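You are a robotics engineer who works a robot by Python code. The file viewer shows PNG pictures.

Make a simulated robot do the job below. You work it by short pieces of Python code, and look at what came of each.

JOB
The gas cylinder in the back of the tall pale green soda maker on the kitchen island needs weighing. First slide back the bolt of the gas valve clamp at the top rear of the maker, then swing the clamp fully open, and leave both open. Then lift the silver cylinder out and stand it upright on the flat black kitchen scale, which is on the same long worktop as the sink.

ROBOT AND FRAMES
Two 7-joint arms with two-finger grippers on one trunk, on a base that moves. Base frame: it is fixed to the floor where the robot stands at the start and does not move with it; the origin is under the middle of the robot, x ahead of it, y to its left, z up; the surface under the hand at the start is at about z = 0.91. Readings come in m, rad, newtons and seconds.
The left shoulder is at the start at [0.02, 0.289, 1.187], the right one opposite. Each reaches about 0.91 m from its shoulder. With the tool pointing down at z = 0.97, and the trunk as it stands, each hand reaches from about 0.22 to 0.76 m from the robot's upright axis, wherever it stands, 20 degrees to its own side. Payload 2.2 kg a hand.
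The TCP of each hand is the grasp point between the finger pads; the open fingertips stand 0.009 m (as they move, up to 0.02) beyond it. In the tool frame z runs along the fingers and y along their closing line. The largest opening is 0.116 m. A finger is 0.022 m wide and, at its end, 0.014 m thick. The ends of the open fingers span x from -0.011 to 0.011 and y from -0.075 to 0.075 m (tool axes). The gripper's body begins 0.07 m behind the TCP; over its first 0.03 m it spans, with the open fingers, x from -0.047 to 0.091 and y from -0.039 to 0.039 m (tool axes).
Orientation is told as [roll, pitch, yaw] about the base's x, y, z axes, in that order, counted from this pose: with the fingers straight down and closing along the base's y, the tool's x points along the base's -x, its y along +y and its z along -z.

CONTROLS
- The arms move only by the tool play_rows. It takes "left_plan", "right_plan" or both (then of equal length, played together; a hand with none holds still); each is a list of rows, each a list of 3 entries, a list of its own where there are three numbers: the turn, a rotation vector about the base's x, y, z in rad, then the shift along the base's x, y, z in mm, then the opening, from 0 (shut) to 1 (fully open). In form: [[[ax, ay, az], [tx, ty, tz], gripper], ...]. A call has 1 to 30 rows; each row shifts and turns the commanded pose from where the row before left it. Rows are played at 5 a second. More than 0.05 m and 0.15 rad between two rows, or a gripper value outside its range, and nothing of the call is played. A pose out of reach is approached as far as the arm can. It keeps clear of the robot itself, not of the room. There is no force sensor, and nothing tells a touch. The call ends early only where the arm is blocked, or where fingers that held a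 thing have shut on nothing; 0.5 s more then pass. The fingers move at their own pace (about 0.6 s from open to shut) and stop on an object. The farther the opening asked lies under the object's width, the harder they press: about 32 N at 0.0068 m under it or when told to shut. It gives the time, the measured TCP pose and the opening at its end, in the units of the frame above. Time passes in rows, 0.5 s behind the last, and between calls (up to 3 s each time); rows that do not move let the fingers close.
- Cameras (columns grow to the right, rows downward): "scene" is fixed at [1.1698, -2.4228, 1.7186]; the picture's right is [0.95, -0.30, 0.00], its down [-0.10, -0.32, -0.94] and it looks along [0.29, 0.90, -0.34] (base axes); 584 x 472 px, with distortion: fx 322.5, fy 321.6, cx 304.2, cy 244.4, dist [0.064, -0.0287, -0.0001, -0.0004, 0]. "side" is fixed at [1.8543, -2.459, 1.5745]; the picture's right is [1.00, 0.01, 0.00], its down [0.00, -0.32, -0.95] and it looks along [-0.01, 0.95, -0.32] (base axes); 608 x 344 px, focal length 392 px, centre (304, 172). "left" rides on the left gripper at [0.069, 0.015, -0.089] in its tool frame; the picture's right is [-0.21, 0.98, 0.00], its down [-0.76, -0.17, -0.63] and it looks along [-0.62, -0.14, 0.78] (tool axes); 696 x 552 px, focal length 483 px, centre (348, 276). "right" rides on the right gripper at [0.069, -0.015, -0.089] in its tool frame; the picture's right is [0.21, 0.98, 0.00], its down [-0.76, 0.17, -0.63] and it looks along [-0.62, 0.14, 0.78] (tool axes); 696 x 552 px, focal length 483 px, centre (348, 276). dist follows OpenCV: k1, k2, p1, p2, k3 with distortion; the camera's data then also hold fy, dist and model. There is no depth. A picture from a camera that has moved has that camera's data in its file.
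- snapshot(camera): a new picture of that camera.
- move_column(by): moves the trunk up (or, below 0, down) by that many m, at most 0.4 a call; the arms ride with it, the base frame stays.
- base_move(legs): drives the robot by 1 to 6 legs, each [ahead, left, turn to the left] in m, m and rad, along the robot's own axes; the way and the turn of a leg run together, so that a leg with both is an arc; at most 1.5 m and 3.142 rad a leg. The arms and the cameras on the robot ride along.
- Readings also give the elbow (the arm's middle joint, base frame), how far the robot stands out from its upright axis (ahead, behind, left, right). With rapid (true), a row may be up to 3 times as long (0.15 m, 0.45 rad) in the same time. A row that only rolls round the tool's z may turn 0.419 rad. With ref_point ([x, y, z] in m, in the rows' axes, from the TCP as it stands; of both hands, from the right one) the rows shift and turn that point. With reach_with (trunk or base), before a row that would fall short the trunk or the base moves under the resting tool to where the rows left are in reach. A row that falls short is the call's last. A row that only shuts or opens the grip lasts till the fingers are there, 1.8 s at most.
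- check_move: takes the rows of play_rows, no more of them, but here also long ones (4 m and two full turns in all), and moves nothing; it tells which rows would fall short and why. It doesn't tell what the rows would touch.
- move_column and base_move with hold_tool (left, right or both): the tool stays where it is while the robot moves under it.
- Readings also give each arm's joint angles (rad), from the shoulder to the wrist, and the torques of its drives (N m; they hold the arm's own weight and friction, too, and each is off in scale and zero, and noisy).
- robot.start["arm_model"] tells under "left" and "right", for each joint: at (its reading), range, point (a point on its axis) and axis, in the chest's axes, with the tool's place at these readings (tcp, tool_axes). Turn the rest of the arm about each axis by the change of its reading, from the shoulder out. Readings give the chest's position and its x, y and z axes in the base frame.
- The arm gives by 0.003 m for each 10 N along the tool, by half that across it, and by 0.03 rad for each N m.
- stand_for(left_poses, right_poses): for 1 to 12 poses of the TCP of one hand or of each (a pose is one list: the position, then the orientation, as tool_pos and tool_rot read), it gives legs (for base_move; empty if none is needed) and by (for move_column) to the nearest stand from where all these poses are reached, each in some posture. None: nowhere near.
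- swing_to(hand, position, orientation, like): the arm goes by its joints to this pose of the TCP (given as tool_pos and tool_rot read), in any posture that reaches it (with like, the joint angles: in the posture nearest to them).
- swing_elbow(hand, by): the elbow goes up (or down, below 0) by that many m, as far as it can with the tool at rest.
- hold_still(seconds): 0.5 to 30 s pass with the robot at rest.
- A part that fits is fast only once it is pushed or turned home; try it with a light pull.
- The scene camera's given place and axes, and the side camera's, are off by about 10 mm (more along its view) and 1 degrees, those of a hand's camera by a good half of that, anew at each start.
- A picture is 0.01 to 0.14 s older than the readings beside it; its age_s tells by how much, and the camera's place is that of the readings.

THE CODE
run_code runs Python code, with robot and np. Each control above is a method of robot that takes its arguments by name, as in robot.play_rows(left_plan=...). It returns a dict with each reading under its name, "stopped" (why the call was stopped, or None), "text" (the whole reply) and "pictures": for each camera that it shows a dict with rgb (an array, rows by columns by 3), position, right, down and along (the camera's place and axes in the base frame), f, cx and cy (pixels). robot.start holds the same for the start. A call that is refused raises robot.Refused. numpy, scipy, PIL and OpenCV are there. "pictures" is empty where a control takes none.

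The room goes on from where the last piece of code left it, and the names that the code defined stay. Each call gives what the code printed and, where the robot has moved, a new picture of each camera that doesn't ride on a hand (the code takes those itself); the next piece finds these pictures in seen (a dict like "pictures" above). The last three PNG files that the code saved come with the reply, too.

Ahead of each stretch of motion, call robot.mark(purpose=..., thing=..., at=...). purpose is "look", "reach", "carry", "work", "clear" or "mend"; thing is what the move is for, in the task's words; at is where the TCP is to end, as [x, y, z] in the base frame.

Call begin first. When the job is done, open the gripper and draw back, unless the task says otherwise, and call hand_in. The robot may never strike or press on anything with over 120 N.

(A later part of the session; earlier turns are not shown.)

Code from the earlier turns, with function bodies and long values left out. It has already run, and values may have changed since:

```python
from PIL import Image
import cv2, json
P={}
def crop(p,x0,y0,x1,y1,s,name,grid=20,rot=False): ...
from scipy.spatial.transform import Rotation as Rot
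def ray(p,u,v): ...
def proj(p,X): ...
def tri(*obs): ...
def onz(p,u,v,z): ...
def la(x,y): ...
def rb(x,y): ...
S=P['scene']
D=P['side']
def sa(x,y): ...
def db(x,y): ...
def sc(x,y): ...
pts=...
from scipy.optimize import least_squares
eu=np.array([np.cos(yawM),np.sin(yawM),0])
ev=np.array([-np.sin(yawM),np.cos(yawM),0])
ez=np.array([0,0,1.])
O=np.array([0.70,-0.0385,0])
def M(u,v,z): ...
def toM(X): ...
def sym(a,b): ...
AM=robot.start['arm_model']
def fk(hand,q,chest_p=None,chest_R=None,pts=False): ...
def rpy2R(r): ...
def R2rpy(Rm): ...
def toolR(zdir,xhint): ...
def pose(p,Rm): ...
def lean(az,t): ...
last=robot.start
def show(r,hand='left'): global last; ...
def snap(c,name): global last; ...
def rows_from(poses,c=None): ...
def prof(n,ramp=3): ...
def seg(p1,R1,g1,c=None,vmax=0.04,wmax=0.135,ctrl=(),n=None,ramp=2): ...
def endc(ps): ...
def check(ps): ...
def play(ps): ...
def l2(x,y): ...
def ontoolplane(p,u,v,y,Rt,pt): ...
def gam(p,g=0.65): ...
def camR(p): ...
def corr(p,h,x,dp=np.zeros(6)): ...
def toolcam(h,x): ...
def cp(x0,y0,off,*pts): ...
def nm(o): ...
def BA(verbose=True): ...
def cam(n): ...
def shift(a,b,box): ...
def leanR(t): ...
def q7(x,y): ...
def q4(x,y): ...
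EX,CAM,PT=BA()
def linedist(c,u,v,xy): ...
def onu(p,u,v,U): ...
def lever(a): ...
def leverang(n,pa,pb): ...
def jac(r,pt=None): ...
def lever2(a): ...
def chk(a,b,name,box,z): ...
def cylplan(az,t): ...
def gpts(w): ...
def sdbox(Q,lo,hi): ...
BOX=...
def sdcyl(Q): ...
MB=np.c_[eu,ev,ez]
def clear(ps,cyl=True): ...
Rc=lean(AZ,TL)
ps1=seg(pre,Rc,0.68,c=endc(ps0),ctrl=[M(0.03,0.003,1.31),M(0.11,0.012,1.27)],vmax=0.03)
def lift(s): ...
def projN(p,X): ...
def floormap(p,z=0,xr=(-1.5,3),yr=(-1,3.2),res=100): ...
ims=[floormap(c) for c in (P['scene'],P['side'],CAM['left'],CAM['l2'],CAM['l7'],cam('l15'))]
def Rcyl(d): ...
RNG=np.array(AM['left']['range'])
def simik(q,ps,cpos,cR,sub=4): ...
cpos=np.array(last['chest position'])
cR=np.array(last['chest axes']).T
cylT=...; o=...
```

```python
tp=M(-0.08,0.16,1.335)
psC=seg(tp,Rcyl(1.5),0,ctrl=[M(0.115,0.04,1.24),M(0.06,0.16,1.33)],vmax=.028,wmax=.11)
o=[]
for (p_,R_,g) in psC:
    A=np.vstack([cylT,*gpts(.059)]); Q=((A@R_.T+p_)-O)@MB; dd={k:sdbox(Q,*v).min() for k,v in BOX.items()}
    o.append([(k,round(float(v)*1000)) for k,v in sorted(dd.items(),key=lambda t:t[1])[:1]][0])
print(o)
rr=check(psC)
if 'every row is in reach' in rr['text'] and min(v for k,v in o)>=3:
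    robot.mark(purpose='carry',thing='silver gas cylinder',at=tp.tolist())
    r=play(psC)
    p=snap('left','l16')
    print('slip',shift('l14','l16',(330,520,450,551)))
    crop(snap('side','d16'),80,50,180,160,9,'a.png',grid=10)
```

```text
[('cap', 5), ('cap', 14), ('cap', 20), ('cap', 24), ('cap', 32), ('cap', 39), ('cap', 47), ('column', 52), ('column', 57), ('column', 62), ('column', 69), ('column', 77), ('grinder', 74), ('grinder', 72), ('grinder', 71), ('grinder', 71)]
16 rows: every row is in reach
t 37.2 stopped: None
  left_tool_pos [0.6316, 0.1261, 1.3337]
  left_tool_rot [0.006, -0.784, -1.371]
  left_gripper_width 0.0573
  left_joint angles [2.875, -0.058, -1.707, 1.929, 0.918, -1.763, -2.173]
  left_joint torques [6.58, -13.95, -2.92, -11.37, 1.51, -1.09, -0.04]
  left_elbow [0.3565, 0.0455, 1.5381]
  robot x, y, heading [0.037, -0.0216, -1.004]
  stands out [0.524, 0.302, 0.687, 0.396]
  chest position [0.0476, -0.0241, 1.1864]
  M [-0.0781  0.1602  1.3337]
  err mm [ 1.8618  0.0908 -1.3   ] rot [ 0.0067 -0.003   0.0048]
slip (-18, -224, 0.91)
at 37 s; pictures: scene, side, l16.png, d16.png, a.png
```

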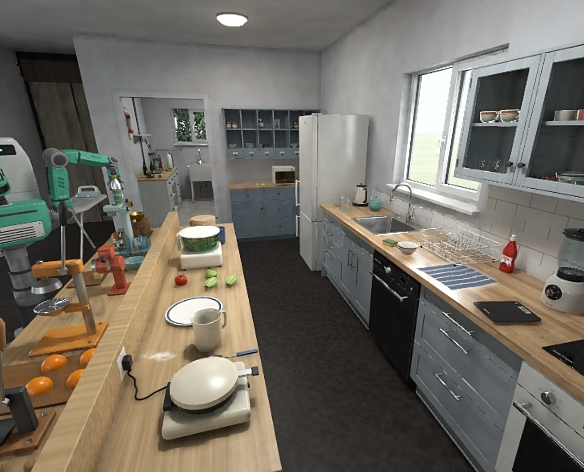

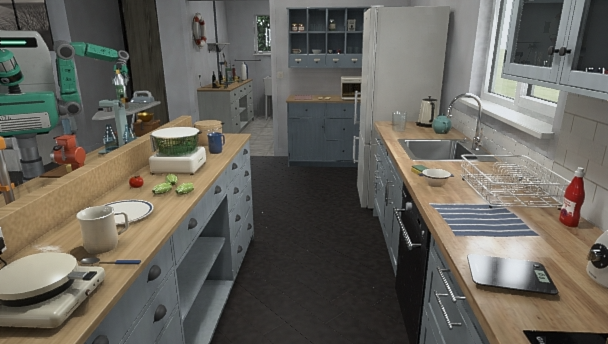

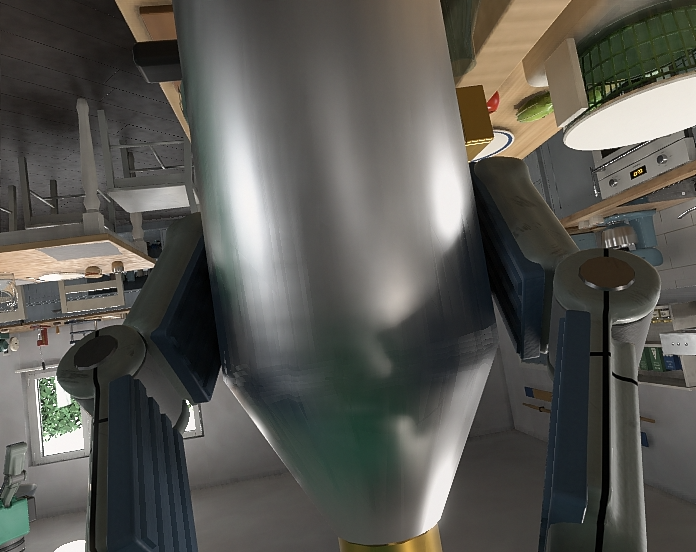

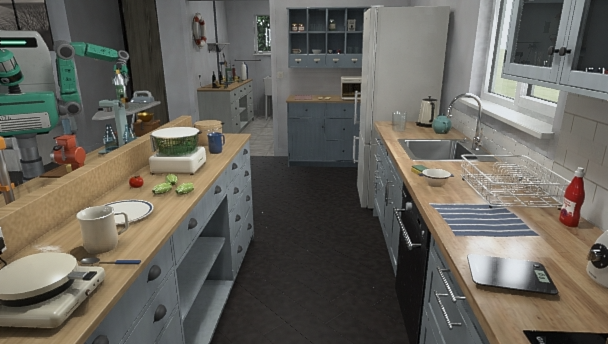

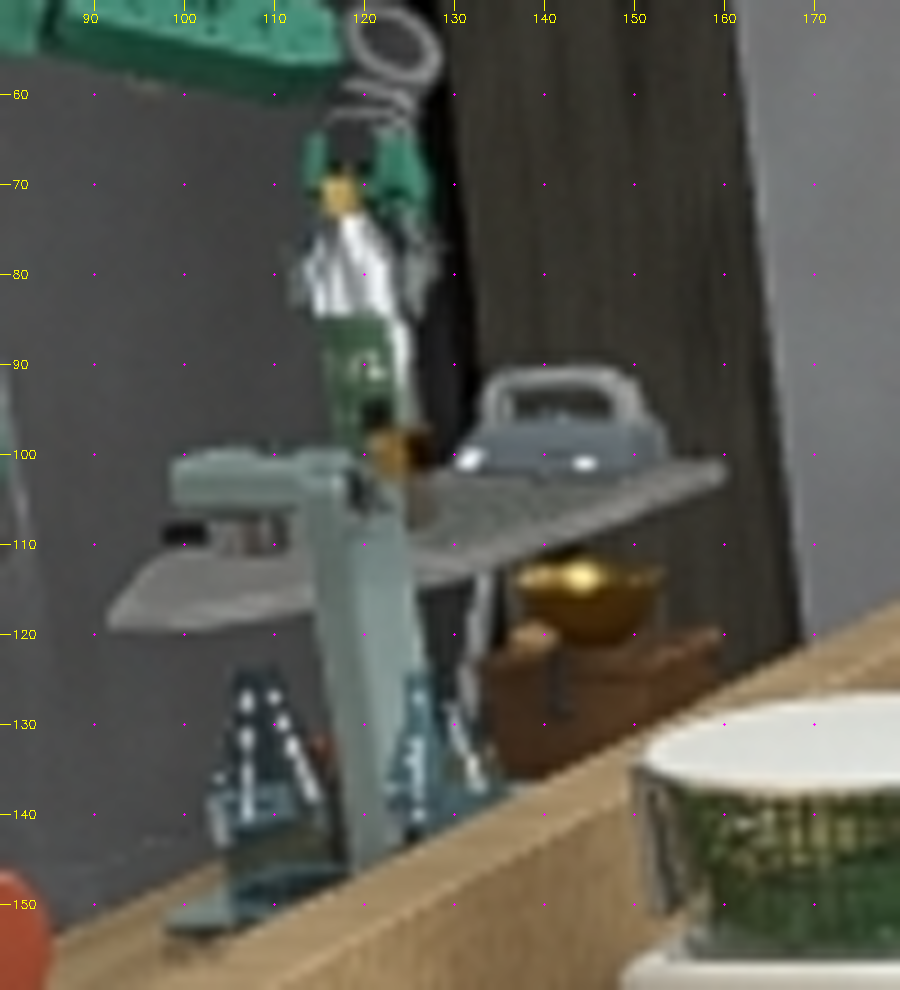

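```python
def legs_to(wps,start=None):
    x,y,h=start if start is not None else last['robot x, y, heading']; legs=[]
    for X,Y,Hn in wps:
        d=np.array([[np.cos(h),np.sin(h)],[-np.sin(h),np.cos(h)]])@[X-x,Y-y]; th=Hn-h
        V=np.eye(2) if abs(th)<1e-6 else np.array([[np.sin(th),-(1-np.cos(th))],[1-np.cos(th),np.sin(th)]])/th
        a=np.linalg.solve(V,d); legs.append([round(float(a[0]),3),round(float(a[1]),3),round(float(th),3)]); x,y,h=X,Y,Hn
    return legs
def trace(legs,start=None,n=8):
    x,y,h=start if start is not None else last['robot x, y, heading']; out=[]
    for a,l,th in legs:
        for i in range(n):
            hm=h+th/n/2; x+=(a*np.cos(hm)-l*np.sin(hm))/n; y+=(a*np.sin(hm)+l*np.cos(hm))/n; h+=th/n; out.append([x,y,h])
    return np.array(out)
legs=legs_to([(0.0,0.45,-1.004),(-0.02,1.0,-0.15)]); print(legs); print(trace(legs,n=4))
robot.mark(purpose='carry',thing='silver gas cylinder',at=[2.45,-1.43,1.10])
r=robot.base_move(legs=legs); show(r)
p=snap('left','l17'); pr=snap('right','r17')
Image.fromarray(floormap(corr(pr,'right',EX['right']),res=200)).save('a.png')
```

```text
[[-0.418, 0.222, 0.0], [-0.327, 0.464, 0.854]]
[[ 0.0277  0.0964 -1.004 ]
 [ 0.0184  0.2143 -1.004 ]
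 [ 0.0091  0.3323 -1.004 ]
 [-0.0002  0.4502 -1.004 ]
 [ 0.0395  0.5865 -0.7905]
 [ 0.0494  0.7281 -0.577 ]
 [ 0.0291  0.8685 -0.3635]
 [-0.0205  1.0015 -0.15  ]]
t 43.5 stopped: None
  left_tool_pos [0.257, 1.5454, 1.3332]
  left_tool_rot [0.003, -0.783, -0.519]
  left_gripper_width 0.0573
  left_joint angles [2.875, -0.056, -1.707, 1.929, 0.918, -1.763, -2.173]
  left_joint torques [6.4, -15.57, -3.35, -10.77, 1.53, -1.08, -0.02]
  left_elbow [0.1371, 1.2803, 1.5391]
  robot x, y, heading [-0.021, 1.0044, -0.148]
  stands out [0.524, 0.294, 0.688, 0.395]
  chest position [-0.0151, 1.0038, 1.185]
  M [-0.5372  1.5545  1.3332]
at 44 s; pictures: scene, side, l17.png, r17.png, a.png
```

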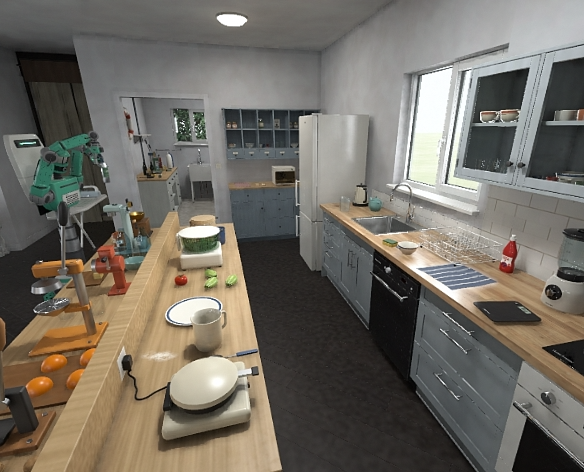

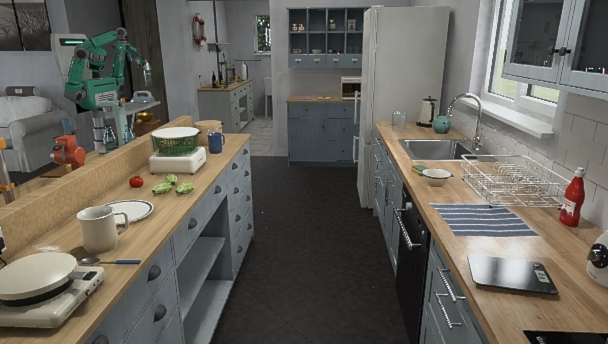

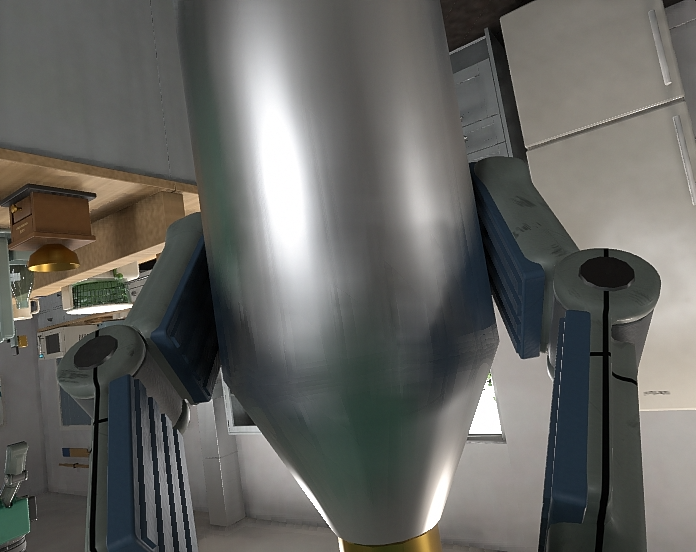

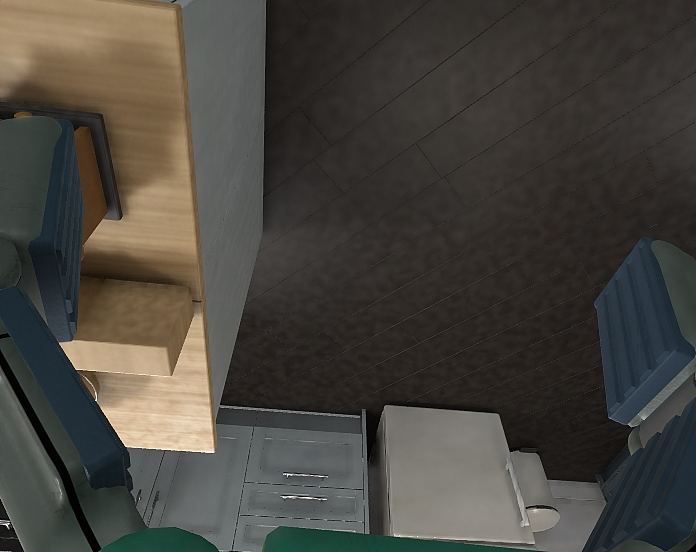

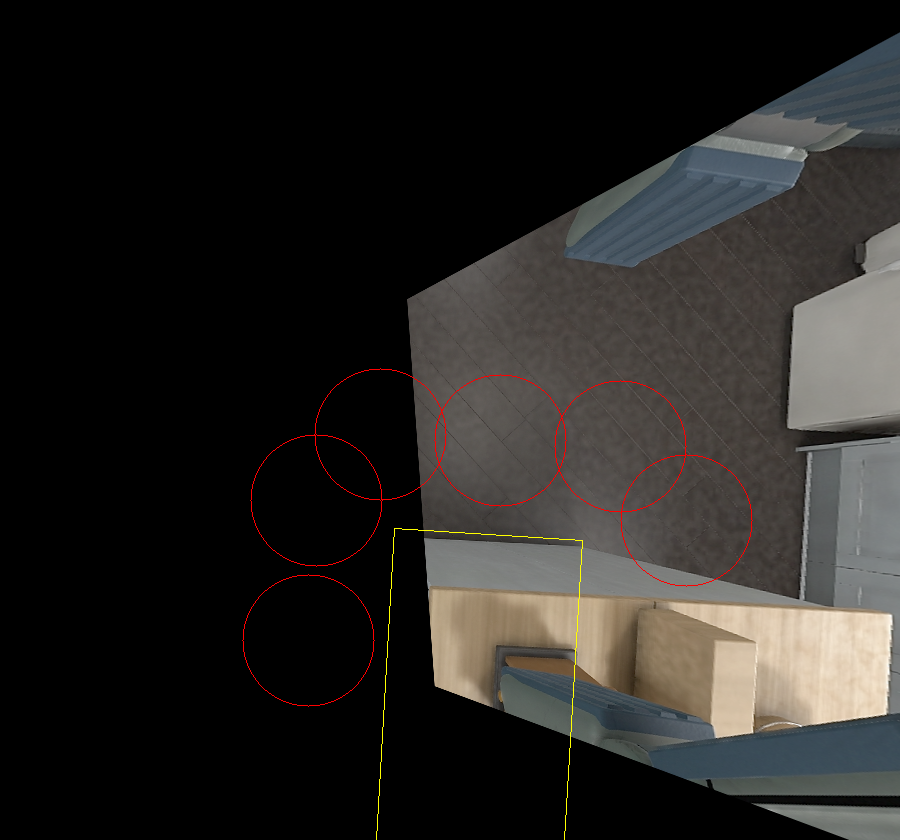

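```python
R17=corr(P['r17'],'right',EX['right'])
print('island near corner',onz(R17,180,4,.91),'far corner',onz(R17,214,452,.91),tri((R17,214,452),(CAM['left'],592,414)))
print('fridge',onz(R17,385,405,0.03),onz(R17,499,413,0.03),'counter foot',onz(R17,364,409,0))
crop(P['scene'],370,20,584,280,5,'a.png'); crop(P['side'],410,0,608,240,5,'b.png')
```

```text
island near corner [0.4736 0.5397 0.91  ] far corner [1.4082 0.4825 0.91  ] (array([1.4113, 0.4818, 0.9085]), [array([-0. ,  0.1]), array([-0. , -0.1])])
fridge [2.3976 1.0575 0.03  ] [2.4235 1.656  0.03  ] counter foot [2.4805 0.9583 0.    ]
at 44 s; pictures: a.png, b.png
```

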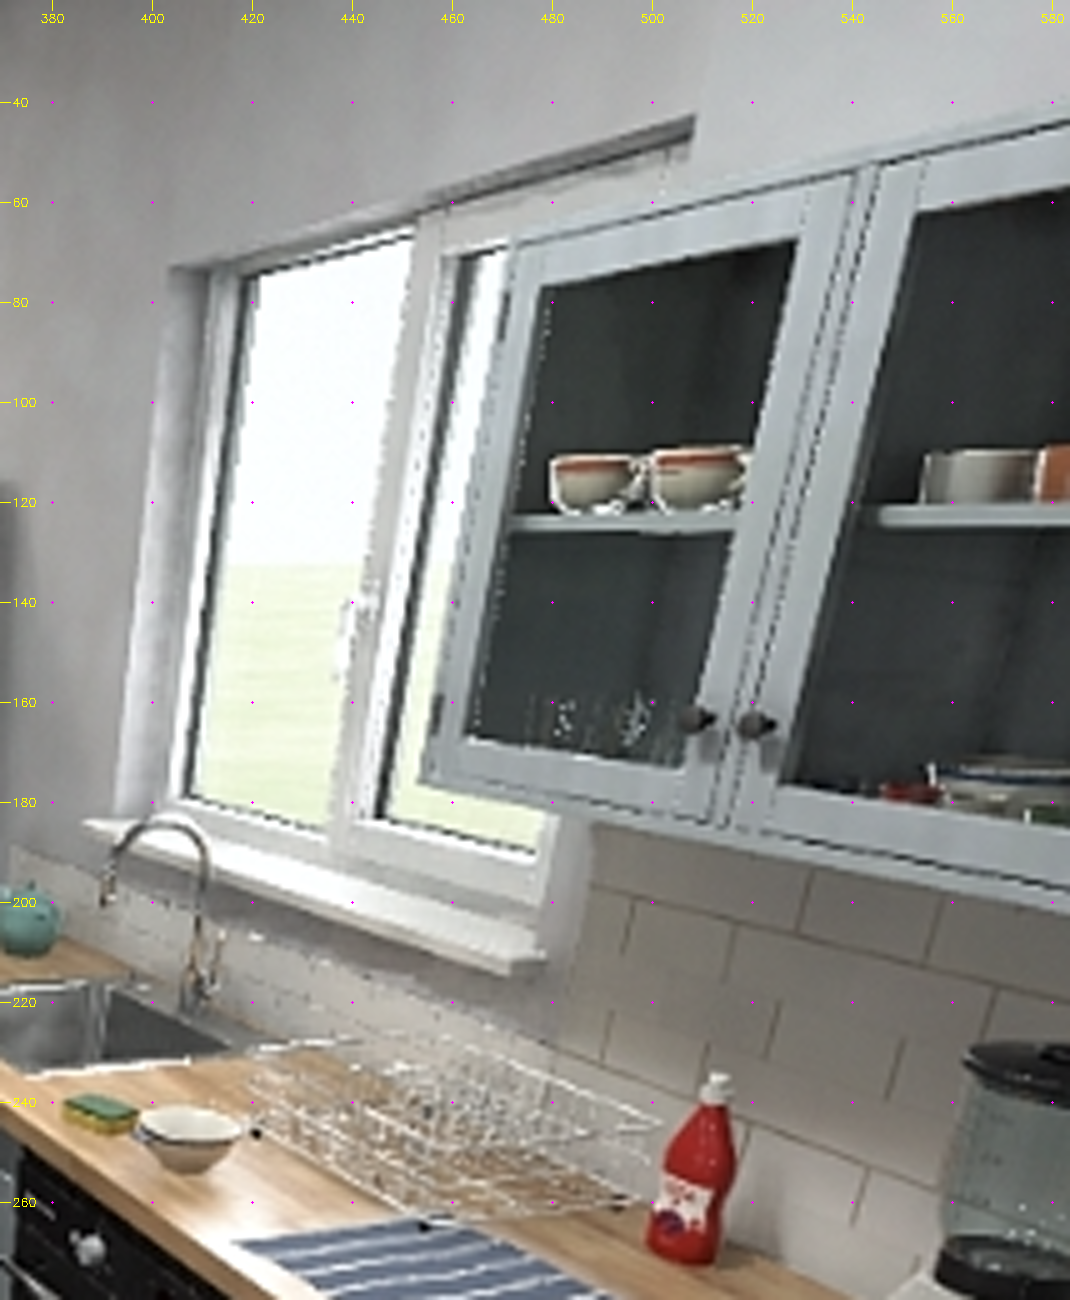

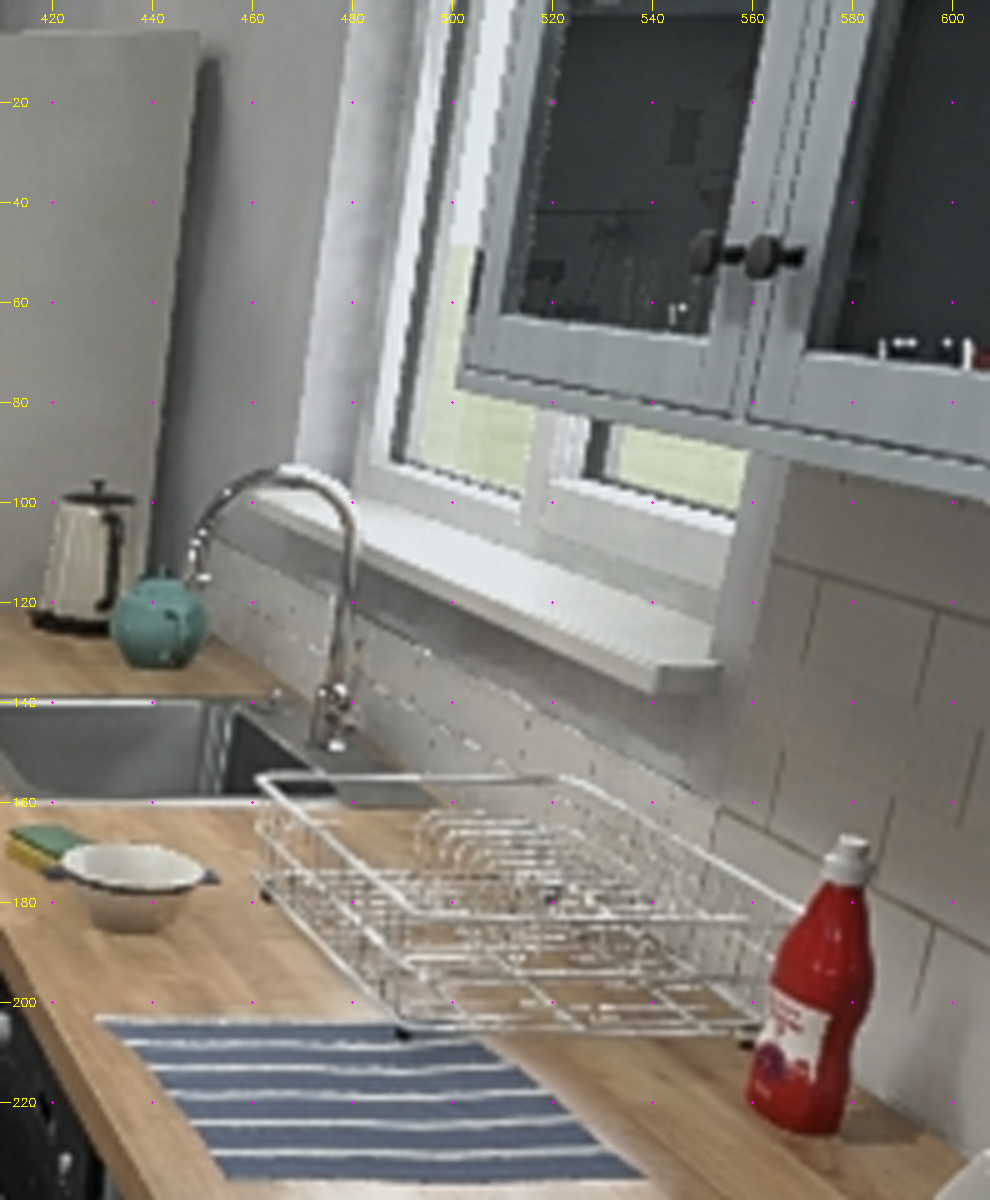

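```python
def sA(x,y): return (370+x/5-.5,20+y/5-.5)
def dB(x,y): return (410+x/5-.5,y/5-.5)
HC={'left':CAM['left'],'right':CAM['right'],'l1':cam('l1'),'r15':corr(P['r15'],'right',EX['right']),'r17':R17,'l17':cam('l17'),'l2':CAM['l2']}
FO={k:[('S',*v[0][1:]),('D',*v[1][1:])] for k,v in pts.items() if not k.startswith('scale')}
FO['island corner']+=[('r17',214,452),('left',592,414)]
FO['gaz']=[('S',114,203.5),('D',110,98.5),('left',*la(452,458)[1:]),('l2',334,350.5)]
FO['tomato']+=[('l1',619,324)]
FO['divider end +x']+=[('r17',171,376)]
FO['fridge foot']+=[('r17',385,405),('l17',501,17)]
FO['fridge foot far']+=[('r17',499,413)]
FO.update({'cab corner':[('S',*sA(420,782)),('D',*dB(457,385))],'knob1':[('S',*sA(693,718)),('D',*dB(703,254))],'knob2':[('S',*sA(753,724)),('D',*dB(761,256))],
'tap':[('S',*sA(105,905)),('D',*dB(193,585))],'ketchup':[('S',*sA(719,1077)),('D',*dB(853,840))],'rack foot':[('S',*sA(424,1226)),('D',*dB(401,1033))],'rack foot2':[('S',*sA(256,1133)),('D',*dB(266,896))],
'glass corner':[('S',*sA(466,736)),('D',*dB(502,313))],'glass corner2':[('S',*sA(777,785)),('D',*dB(803,351))],'sill':[('S',*sA(508,962)),('D',*dB(654,667))],'bowl':[('S',*sA(190,1126)),('D',*dB(133,867))],
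'mug':[('D',214.5,133),('left',345,453),('right',339,461)]})
def adj(p,x):
    Rn=Rot.from_rotvec(x[3:]).as_matrix()@camR(p); q=dict(p); q.update(position=p['position']+x[:3],right=Rn[:,0],down=Rn[:,1],along=Rn[:,2]); return q
KNOWN={}
def FBA(verbose=True):
    names=list(FO); base={'S':S,'D':D,**HC}; hn=list(HC)
    X0=[KNOWN[k] if k in KNOWN else tri(*[(base[n],u,v) for n,u,v in FO[k]])[0] for k in names]; m=12+6*len(hn)
    def un(x): return {'S':adj(S,x[:6]),'D':adj(D,x[6:12]),**{n:adj(HC[n],x[12+6*i:18+6*i]) for i,n in enumerate(hn)}},x[m:].reshape(-1,3)
    def f(x):
        cs,X=un(x); res=[]
        for k,Xk in zip(names,X):
            for n,u,v in FO[k]: res+=list((proj(cs[n],Xk)-[u,v])/(0.5 if n in 'SD' else 1.0))
            if k in KNOWN: res+=list((Xk-KNOWN[k])/.002)
        for i in (0,6): res+=list(x[i:i+3]/.012)+list(x[i+3:i+6]/.015)
        for i in range(12,m,6): res+=list(x[i:i+3]/.002)+list(x[i+3:i+6]/.003)
        return np.array(res)
    s=least_squares(f,np.r_[np.zeros(m),np.ravel(X0)],loss='soft_l1',x_scale=.01,max_nfev=60)
    cs,X=un(s.x)
    if verbose:
        print(s.x[:12])
        for k,Xk in zip(names,X): print(k,Xk.round(3),[(proj(cs[n],Xk)-[u,v]).round(1).tolist() for n,u,v in FO[k]])
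    return cs,dict(zip(names,X))
FC,FP=FBA()
for k in pts:
    if k.startswith('scale'): print(k,tri((FC['S'],*pts[k][0][1:]),(FC['D'],*pts[k][1][1:])))
print('counter edge',[onz(FC['D'],u,v,.91)[:2] for u,v in [(374,121.3),(420,202),(503,343)]])
print('island edge',[onz(FC['D'],u,v,.91)[:2] for u,v in [(250,133.5),(170,228),(74,343)]],[onz(FC['S'],u,v,.91)[:2] for u,v in [(281,470)]])
print('drawer handle',tri((FC['S'],*sc(637,450)[1:]),(FC['D'],420+110/6,160+650/6)),tri((FC['S'],*sc(745,538)[1:]),(FC['D'],420+208/6,160+845/6)))
print('blender',onz(FC['D'],587,275,.91),onz(FC['S'],542,304,.91))
```

```text
[ 0.0071  0.0092  0.0033 -0.0026  0.0024 -0.001  -0.0015 -0.0005  0.0013  0.0029  0.0032  0.001 ]
island corner [1.414 0.483 0.908] [[-0.2, 0.2], [0.1, -0.2], [0.1, 0.4], [-0.1, -0.4]]
divider end +x [0.967 0.491 1.045] [[-0.1, -0.4], [0.1, 0.3], [-0.0, -0.0]]
counter corner [2.437 0.969 0.907] [[-0.0, 0.2], [0.0, -0.1]]
fridge foot [2.375 1.058 0.047] [[0.3, 0.4], [-0.2, -0.1], [0.2, -0.1], [0.1, 0.3]]
fridge foot far [2.402 1.649 0.045] [[0.1, -0.2], [-0.0, 0.1], [-0.0, -0.2]]
dresser top corner [1.575 2.616 0.852] [[-0.0, 0.0], [0.0, -0.0]]
sink corner far [2.493 0.27  0.917] [[-0.0, 0.2], [0.0, -0.2]]
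towel far [ 2.373 -0.893  0.913] [[0.0, -0.3], [-0.0, 0.2]]
towel near [ 2.385 -1.179  0.907] [[0.0, -0.2], [-0.0, 0.1]]
tomato [ 1.021 -0.68   0.939] [[0.2, -0.1], [0.1, -0.2], [-0.6, -0.2]]
hob [ 2.375 -1.675  0.911] [[0.0, -0.1], [-0.0, 0.0]]
fridge handle [2.345 1.608 1.087] [[0.0, -0.2], [-0.0, 0.1]]
dw handle far [ 2.344 -0.418  0.677] [[-0.0, 0.5], [0.1, -0.3]]
dw handle near [ 2.321 -0.862  0.685] [[-0.0, 0.1], [0.0, -0.1]]
gaz [ 0.635 -0.033  1.246] [[-0.2, 0.0], [0.0, -0.1], [-0.1, 0.0], [-0.0, -0.1]]
cab corner [ 2.669 -0.755  1.433] [[-0.0, 0.1], [0.0, -0.1]]
knob1 [ 2.625 -1.147  1.547] [[-0.0, 0.1], [0.0, -0.0]]
knob2 [ 2.62  -1.215  1.547] [[-0.0, 0.2], [0.0, -0.1]]
tap [2.745 0.021 1.12 ] [[0.0, -0.2], [-0.0, 0.1]]
ketchup [ 2.857 -1.074  1.131] [[0.0, -0.1], [-0.0, 0.0]]
rack foot [ 2.619 -0.934  0.917] [[-0.0, 0.2], [0.0, -0.1]]
rack foot2 [ 2.637 -0.584  0.915] [[-0.0, 0.1], [0.0, -0.0]]
glass corner [ 2.665 -0.82   1.495] [[-0.0, 0.1], [0.0, -0.1]]
glass corner2 [ 2.646 -1.231  1.492] [[-0.0, 0.0], [0.0, -0.0]]
sill [ 2.918 -0.691  1.174] [[0.1, -0.5], [-0.1, 0.3]]
bowl [ 2.477 -0.649  0.968] [[0.0, -0.1], [-0.0, 0.1]]
mug [ 1.266 -0.052  1.027] [[-0.3, 0.8], [0.3, 0.8], [-0.0, -0.1]]
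scale far left (array([ 2.3656, -1.3421,  0.9248]), [array([-0. ,  0.2]), array([ 0.1, -0.3])])
scale near left (array([ 2.3306, -1.4944,  0.9187]), [array([0. , 0.3]), array([ 0.1, -0.5])])
scale near right (array([ 2.5378, -1.5435,  0.9233]), [array([-0. , -0.5]), array([-0.1,  0.8])])
scale far right (array([ 2.5908, -1.3759,  0.9168]), [array([ 0. , -0.1]), array([-0. ,  0.1])])
counter edge [array([2.4348, 0.9446]), array([ 2.3428, -0.8748]), array([ 2.3064, -1.7174])]
island edge [array([1.4132, 0.4706]), array([ 1.3341, -1.128 ]), array([ 1.3078, -1.7223])] [array([ 1.2979, -1.8401])]
drawer handle (array([ 2.3315, -1.2049,  0.7907]), [array([0. , 0.8]), array([ 0.2, -1.1])]) (array([ 2.3218, -1.3987,  0.7909]), [array([0. , 0.3]), array([ 0.1, -0.5])])
blender [ 2.6887 -1.4366  0.91  ] [ 2.6873 -1.4309  0.91  ]
at 44 s; pictures: none, as the robot has not moved
```

```python
legs=legs_to([(1.33,0.99,-1.2),(1.73,0.84,-1.52),(1.90,0.48,-1.62),(1.865,-0.22,-1.62)]); print(legs)
x,y,h=last['robot x, y, heading']; Rz=lambda h:np.array([[np.cos(h),-np.sin(h)],[np.sin(h),np.cos(h)]])
pp,RR,jp=fk('left',last['left_joint angles'],np.array(last['chest position']),np.array(last['chest axes']).T,True)
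armL=(np.vstack([pp,jp[3],jp[5],pp+RR@[.091,0,-.1]])[:,:2]-[x,y])@Rz(h); print(armL)
T=trace(legs,n=10); mi=[];mf=[]
for X,Y,Hh in T:
    mi.append(sdbox(np.array([[X,Y]]),[.45,-3],[1.414,.482+(1.414-min(X,1.414))*.06])[0])
    mf.append(sdbox(armL@Rz(Hh).T+[X,Y],[2.36,1.05],[3,1.7]).min())
print('base centre to island',min(mi),'arm to fridge',min(mf),'max y',T[:,1].max())
if min(mi)>0.43 and min(mf)>0.2:
    robot.mark(purpose='carry',thing='silver gas cylinder',at=[2.44,-1.435,1.10])
    r=robot.base_move(legs=legs); show(r)
    p=snap('left','l18'); pr=snap('right','r18')
```

```text
[[1.115, 0.872, -1.052], [0.231, 0.361, -0.32], [0.36, 0.17, -0.1], [0.701, -0.001, 0.0]]
[[0.1899 0.5758]
 [0.1135 0.3014]
 [0.0521 0.6283]
 [0.0638 0.6242]]
base centre to island 0.4444634326497714 arm to fridge 0.15961854296879008 max y 1.1794025674198014
at 44 s; pictures: none, as the robot has not moved
```

```python
legs=legs_to([(1.30,0.98,-1.35),(1.73,0.83,-1.66),(1.895,0.48,-1.66),(1.865,-0.22,-1.58)]); print(legs)
T=trace(legs,n=10); mi=[];mf=[]
for X,Y,Hh in T:
    mi.append(sdbox(np.array([[X,Y]]),[.45,-3],[1.414,.482+(1.414-min(X,1.414))*.06])[0])
    mf.append(sdbox(armL@Rz(Hh).T+[X,Y],[2.36,1.05],[3,1.7]).min())
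print('base centre to island',min(mi),'arm to fridge',min(mf),'max y',T[:,1].max(),np.hypot(*legs[0][:2]))
if min(mi)>0.43 and min(mf)>0.2:
    robot.mark(purpose='carry',thing='silver gas cylinder',at=[2.44,-1.435,1.10])
    r=robot.base_move(legs=legs); show(r)
    p=snap('left','l18'); pr=snap('right','r18')
```

```text
[[1.046, 0.937, -1.202], [0.179, 0.421, -0.31], [0.334, 0.196, 0.0], [0.701, 0.004, 0.08]]
base centre to island 0.4353752089390861 arm to fridge 0.2405519373446175 max y 1.1969729606690336 1.4043094388346182
t 58.5 stopped: None
  left_tool_pos [2.502, -0.321, 1.3338]
  left_tool_rot [0.005, -0.784, -1.907]
  left_gripper_width 0.0573
  left_joint angles [2.876, -0.056, -1.709, 1.929, 0.918, -1.763, -2.173]
  left_joint torques [5.42, -15.11, -2.56, -11.09, 1.65, -0.95, 0.02]
  left_elbow [2.2194, -0.2483, 1.5408]
  robot x, y, heading [1.9191, -0.1511, -1.533]
  stands out [0.522, 0.313, 0.687, 0.396]
  chest position [1.9211, -0.1511, 1.1852]
  M [ 1.8157 -0.1739  1.3338]
at 58 s; pictures: scene, side, l18.png, r18.png
```

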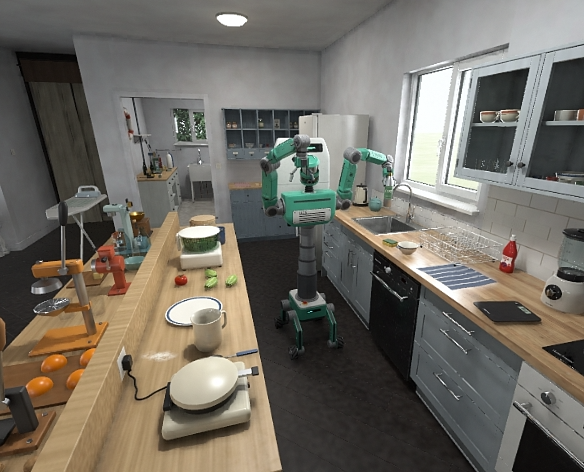

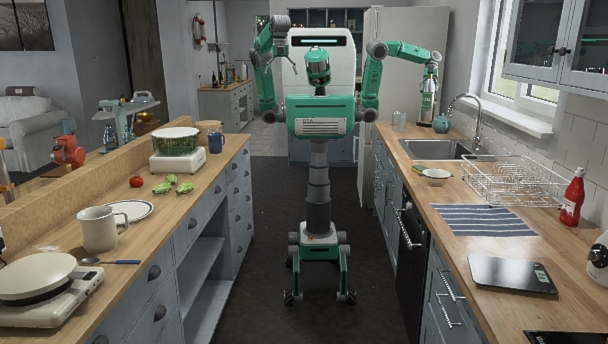

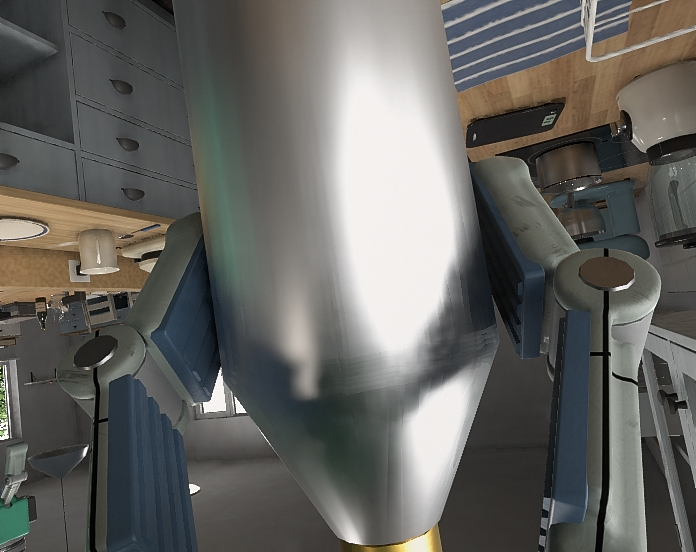

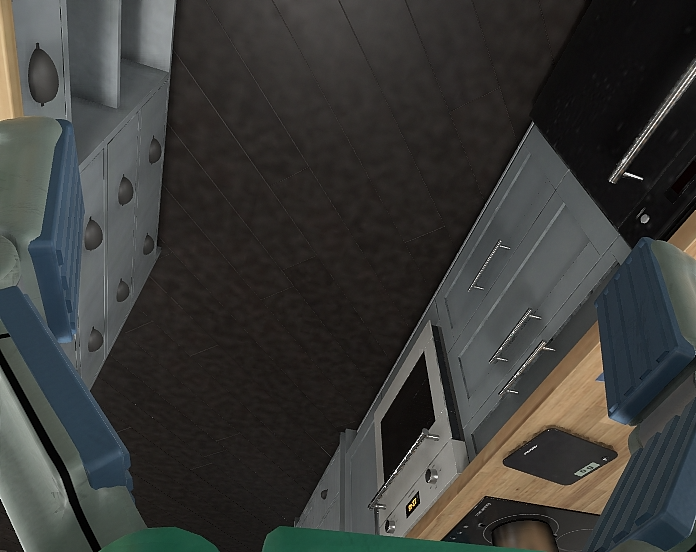

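```python
snap('side','d18');snap('scene','s18')
a=crop(gam(P['r18'],.7),490,415,630,495,8,'t.png',grid=10); b=crop(gam(P['l18'],.7),450,90,590,160,8,'t.png',grid=10)
Image.fromarray(np.vstack([a,b])).save('a.png')
a=crop(gam(P['d18'],.7),455,245,567,305,10,'t.png',grid=10); b=crop(gam(P['s18'],.7),466,292,546,332,14,'t.png',grid=10)
a2=crop(gam(P['d18'],.8),405,55,455,135,12,'t.png',grid=10); b2=crop(gam(P['s18'],.8),362,140,412,220,12,'t.png',grid=10)
Image.open('a.png').save('a.png')
Image.fromarray(np.vstack([a,b])).save('b.png')
Image.fromarray(np.hstack([a2,b2])).save('c.png')
```

```text
at 58 s; pictures: a.png, b.png, c.png
```

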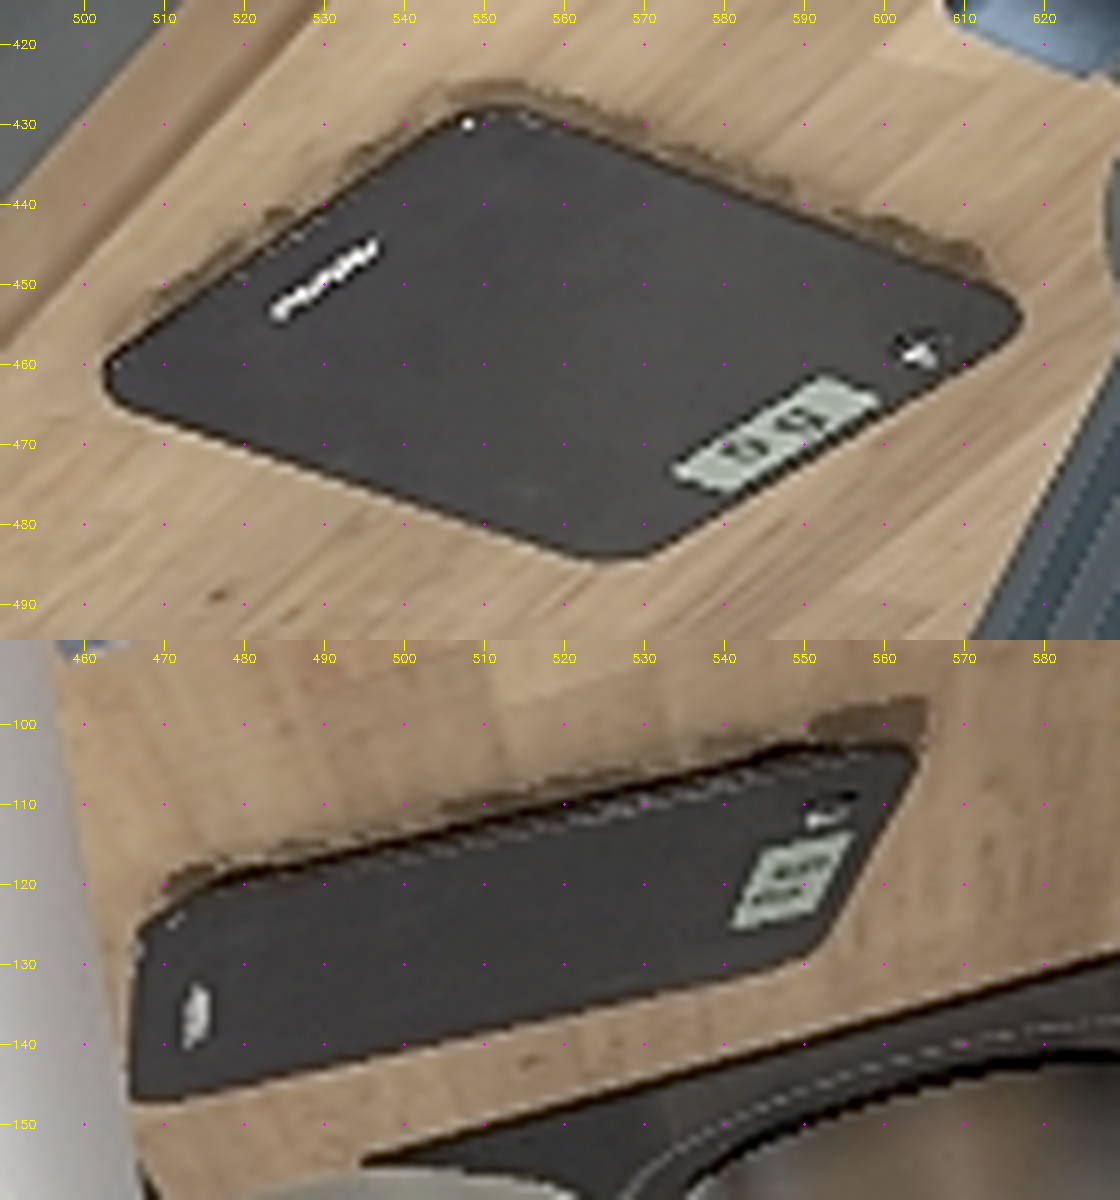

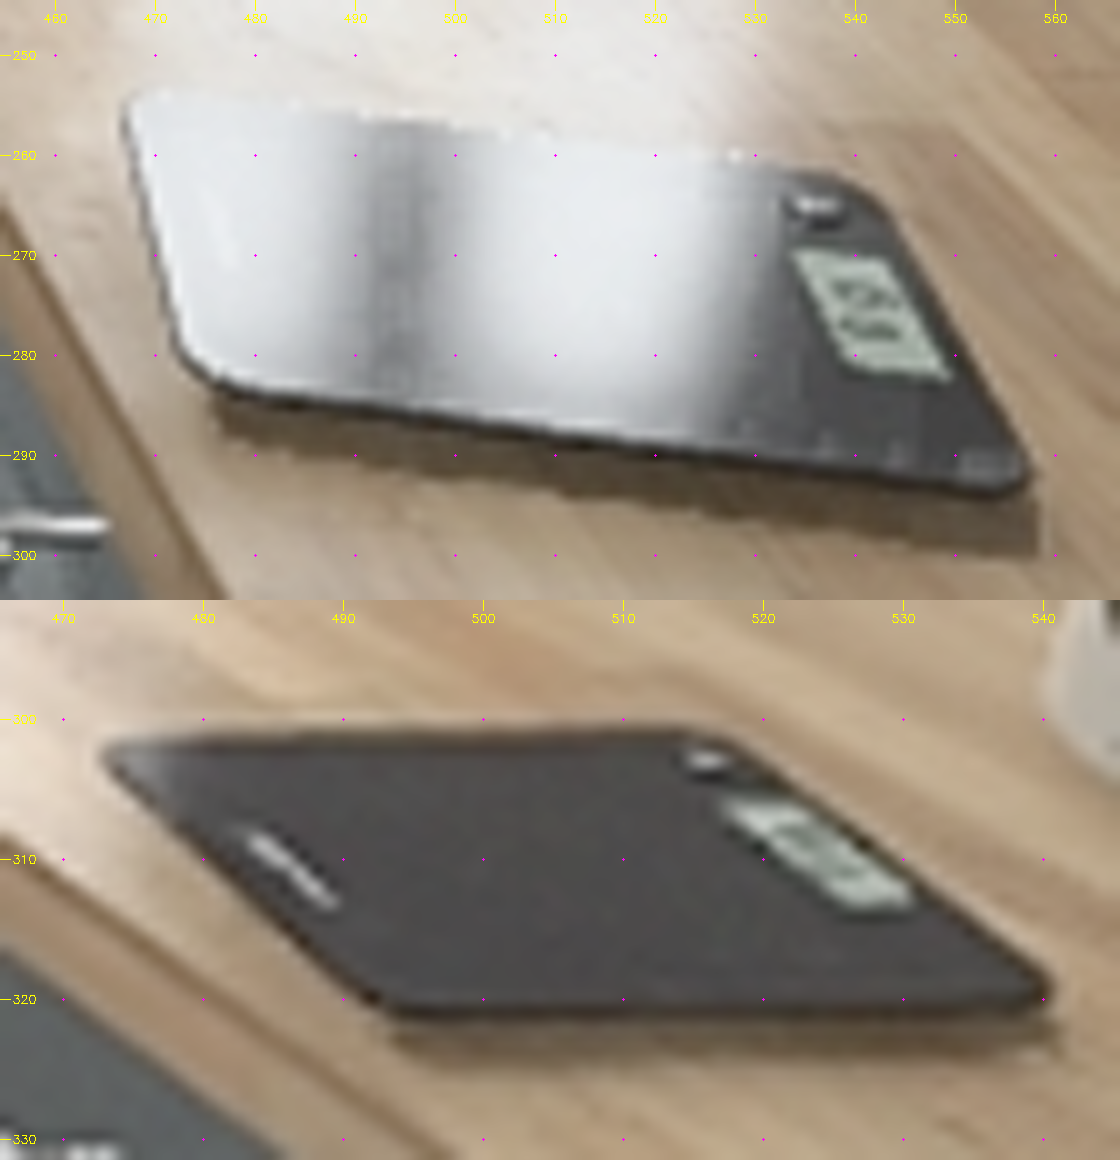

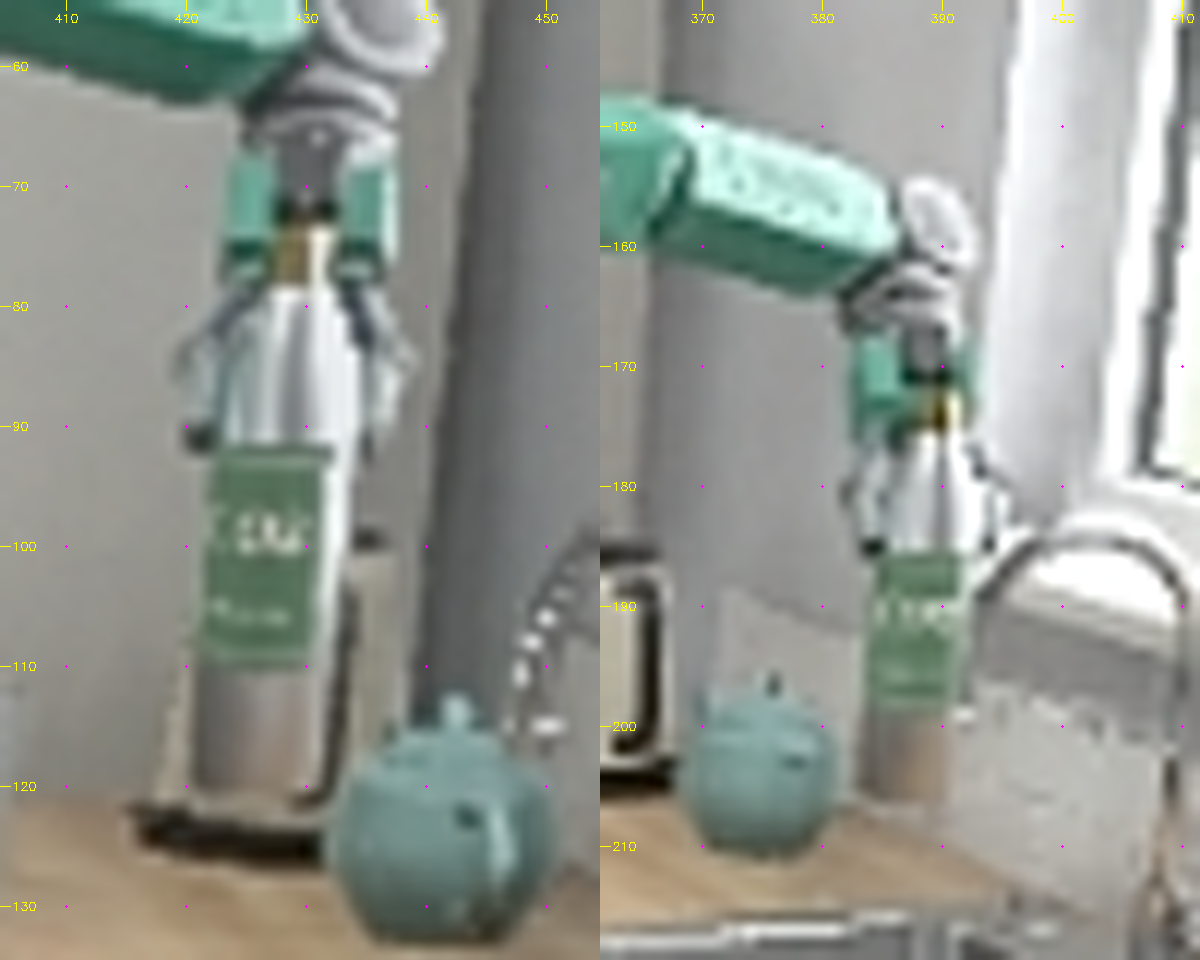

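```python
HC['r18']=corr(P['r18'],'right',EX['right']); HC['l18']=cam('l18')
r_=lambda x,y:('r18',490+x/8-.5,415+y/8-.5); l_=lambda x,y:('l18',450+x/8-.5,90+(y-640)/8-.5)
d_=lambda x,y:('D',455+x/10-.5,245+y/10-.5); s_=lambda x,y:('S',466+x/14-.5,292+(y-600)/14-.5)
FO.update({'disp a':[r_(829,373),l_(765,843),d_(790,248),s_(718,803)],'disp b':[r_(883,399),l_(856,830),d_(880,256),s_(790,799)],
'disp c':[r_(724,495),l_(812,917),d_(953,381),s_(917,904)],'disp d':[r_(668,470),l_(731,930),d_(853,372),s_(848,912)],
'logo':[r_(325,280),l_(196,1015),s_(289,869)],'knot':[r_(218,596),l_(528,1060),('D',420+713/6-.5,160+946/6-.5)]})
FO['hob']+=[l_(358,1163),('r18',484.5,496)]
tp=np.array(last['left_tool_pos'])
KNOWN['valve18']=tp+[0,0,0.064]; FO['valve18']=[('D',405+304/12-.5,55+255/12-.5),('S',362+(942-600)/12-.5,140+410/12-.5)]
FO['bottom18']=[('D',405+258/12-.5,55+790/12-.5),('S',362+(903-600)/12-.5,140+793/12-.5)]
FC,FP=FBA()
print('bottom rel TCP',FP['bottom18']-tp,'valve',FP['valve18']-tp)
zs=np.mean([FP[k][2] for k in ('disp a','disp b','disp c','disp d','logo')]); print(zs)
cs=[onz(FC['r18'],*r_(*q)[1:],zs) for q in [(487,98),(1048,305),(610,578),(72,392)]]; print(np.array(cs),np.mean(cs,0))
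```

```text
[ 0.0061  0.0069  0.0047 -0.0032  0.0034 -0.0019 -0.006  -0.0018  0.002   0.0022  0.0036 -0.001 ]
island corner [1.416 0.483 0.907] [[-0.2, 0.1], [0.2, -0.2], [0.1, 0.4], [-0.2, -0.4]]
divider end +x [0.968 0.491 1.044] [[-0.1, -0.4], [0.1, 0.3], [-0.0, -0.0]]
counter corner [2.439 0.967 0.905] [[-0.0, 0.2], [0.0, -0.1]]
fridge foot [2.378 1.058 0.044] [[0.4, 0.3], [-0.2, -0.2], [0.2, -0.1], [0.1, 0.2]]
fridge foot far [2.405 1.651 0.04 ] [[0.1, -0.3], [-0.0, 0.1], [-0.0, -0.3]]
dresser top corner [1.58  2.631 0.847] [[-0.0, 0.0], [0.0, -0.0]]
sink corner far [2.493 0.264 0.916] [[-0.0, 0.2], [0.0, -0.1]]
towel far [ 2.37  -0.9    0.915] [[0.0, -0.3], [-0.0, 0.2]]
towel near [ 2.381 -1.187  0.909] [[0.0, -0.2], [-0.0, 0.1]]
tomato [ 1.02  -0.681  0.939] [[0.2, -0.1], [0.2, -0.2], [-0.7, -0.2]]
hob [ 2.369 -1.681  0.913] [[-0.2, -0.1], [-0.1, 0.2], [0.8, 0.3], [0.4, 0.5]]
fridge handle [2.349 1.609 1.084] [[0.0, -0.2], [-0.0, 0.1]]
dw handle far [ 2.342 -0.426  0.678] [[-0.0, 0.5], [0.1, -0.3]]
dw handle near [ 2.318 -0.87   0.687] [[-0.0, 0.0], [0.0, -0.0]]
gaz [ 0.635 -0.033  1.246] [[-0.2, 0.0], [-0.0, -0.1], [-0.0, 0.0], [-0.0, -0.1]]
cab corner [ 2.665 -0.764  1.433] [[-0.0, 0.1], [0.0, -0.1]]
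knob1 [ 2.619 -1.155  1.546] [[-0.0, 0.1], [0.0, -0.1]]
knob2 [ 2.614 -1.223  1.547] [[-0.0, 0.2], [0.0, -0.1]]
tap [2.744 0.014 1.119] [[0.0, -0.2], [-0.0, 0.2]]
ketchup [ 2.852 -1.083  1.132] [[0.0, -0.1], [-0.0, 0.0]]
rack foot [ 2.614 -0.942  0.918] [[-0.0, 0.2], [0.0, -0.1]]
rack foot2 [ 2.634 -0.592  0.916] [[-0.0, 0.0], [0.0, -0.0]]
glass corner [ 2.661 -0.829  1.494] [[-0.0, 0.1], [0.0, -0.1]]
glass corner2 [ 2.64  -1.24   1.492] [[-0.0, 0.0], [0.0, -0.0]]
sill [ 2.914 -0.7    1.174] [[0.1, -0.5], [-0.1, 0.3]]
bowl [ 2.474 -0.657  0.969] [[0.0, -0.1], [-0.0, 0.1]]
mug [ 1.266 -0.053  1.027] [[-0.3, 0.7], [0.4, 0.8], [-0.1, -0.1]]
disp a [ 2.526 -1.436  0.927] [[-0.2, -0.2], [0.2, 0.3], [0.1, -0.0], [-0.2, 0.0]]
disp b [ 2.549 -1.443  0.928] [[0.3, -0.1], [-0.5, 0.2], [0.2, 0.0], [-0.1, 0.0]]
disp c [ 2.533 -1.504  0.927] [[-0.1, -0.0], [-0.1, -0.6], [-0.2, -0.2], [0.9, 0.0]]
disp d [ 2.51  -1.498  0.926] [[-0.5, -0.2], [-0.4, -0.7], [0.1, -0.2], [0.2, -0.1]]
logo [ 2.36  -1.428  0.927] [[-0.2, -0.0], [0.2, -0.1], [-0.0, -0.1]]
knot [ 2.435 -1.629  0.909] [[0.2, -0.2], [0.1, 0.4], [-0.0, 0.1]]
valve18 [ 2.502 -0.321  1.399] [[0.1, 0.2], [-0.0, 0.2]]
bottom18 [ 2.508 -0.307  1.159] [[0.0, -0.1], [-0.0, 0.1]]
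bottom rel TCP [ 0.0062  0.0142 -0.1752] valve [-0.0001  0.0001  0.065 ]
0.9269718141088209
[[ 2.3597 -1.3363  0.927 ]
 [ 2.5665 -1.3877  0.927 ]
 [ 2.5274 -1.5589  0.927 ]
 [ 2.3174 -1.5013  0.927 ]] [ 2.4427 -1.446   0.927 ]
at 58 s; pictures: none, as the robot has not moved
```

```python
legs=legs_to([(1.805,-1.22,-1.533)]); print(legs)
robot.mark(purpose='carry',thing='silver gas cylinder',at=[2.438,-1.445,1.102])
r=robot.base_move(legs=legs); show(r)
p=snap('left','l19'); snap('side','d19'); snap('scene','s19')
tp=np.array(last['left_tool_pos'])
def cylview(dn,sn,tp,name,s=9):
    ims=[]
    for n,c in ((dn,FC['D']),(sn,FC['S'])):
        u,v=proj(c,tp-[0,0,.05]); x0,y0=int(u)-35,int(v)-62
        im=crop(gam(P[n],.8),x0,y0,x0+70,y0+124,s,'t.png',grid=10)
        d=tp-c['position']; nn=np.cross(d,ez); nn/=np.linalg.norm(nn)
        Q=[tp+sg*rr*nn+z*ez for sg in (-1,1) for z,rr in [(-.175,.0293),(-.13,.0293),(-.08,.0293),(-.03,.0293),(.019,.0293),(.053,.0105),(.077,.0105)]]
        Q+=[tp+[.0293*np.cos(a),.0293*np.sin(a),-.175] for a in np.arange(0,6.28,.4) if np.cos(a)*d[0]+np.sin(a)*d[1]<0]
        for X in Q:
            a,b=proj(c,X); cv2.circle(im,(int((a-x0+.5)*s),int((b-y0+.5)*s)),2,(255,0,0),-1)
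        ims.append(im); print(n,x0,y0)
    Image.fromarray(np.hstack(ims)).save(name)
cylview('d19','s19',tp,'a.png'); Image.fromarray(p['rgb']).save('b.png')
import os; os.remove('t.png')
```

```text
[[1.064, -0.154, 0.0]]
t 64.1 stopped: None
  left_tool_pos [2.3835, -1.3808, 1.3341]
  left_tool_rot [0.005, -0.784, -1.907]
  left_gripper_width 0.0573
  left_joint angles [2.875, -0.054, -1.707, 1.927, 0.918, -1.761, -2.173]
  left_joint torques [5.56, -15.07, -2.72, -11.11, 1.64, -1.03, 0.03]
  left_elbow [2.1033, -1.3091, 1.5405]
  robot x, y, heading [1.7996, -1.2061, -1.533]
  stands out [0.522, 0.311, 0.688, 0.396]
  chest position [1.8015, -1.2116, 1.186]
  M [ 1.761  -1.2389  1.3341]
d19 460 86
s19 462 170
at 64 s; pictures: scene, side, s19.png, a.png, b.png
```

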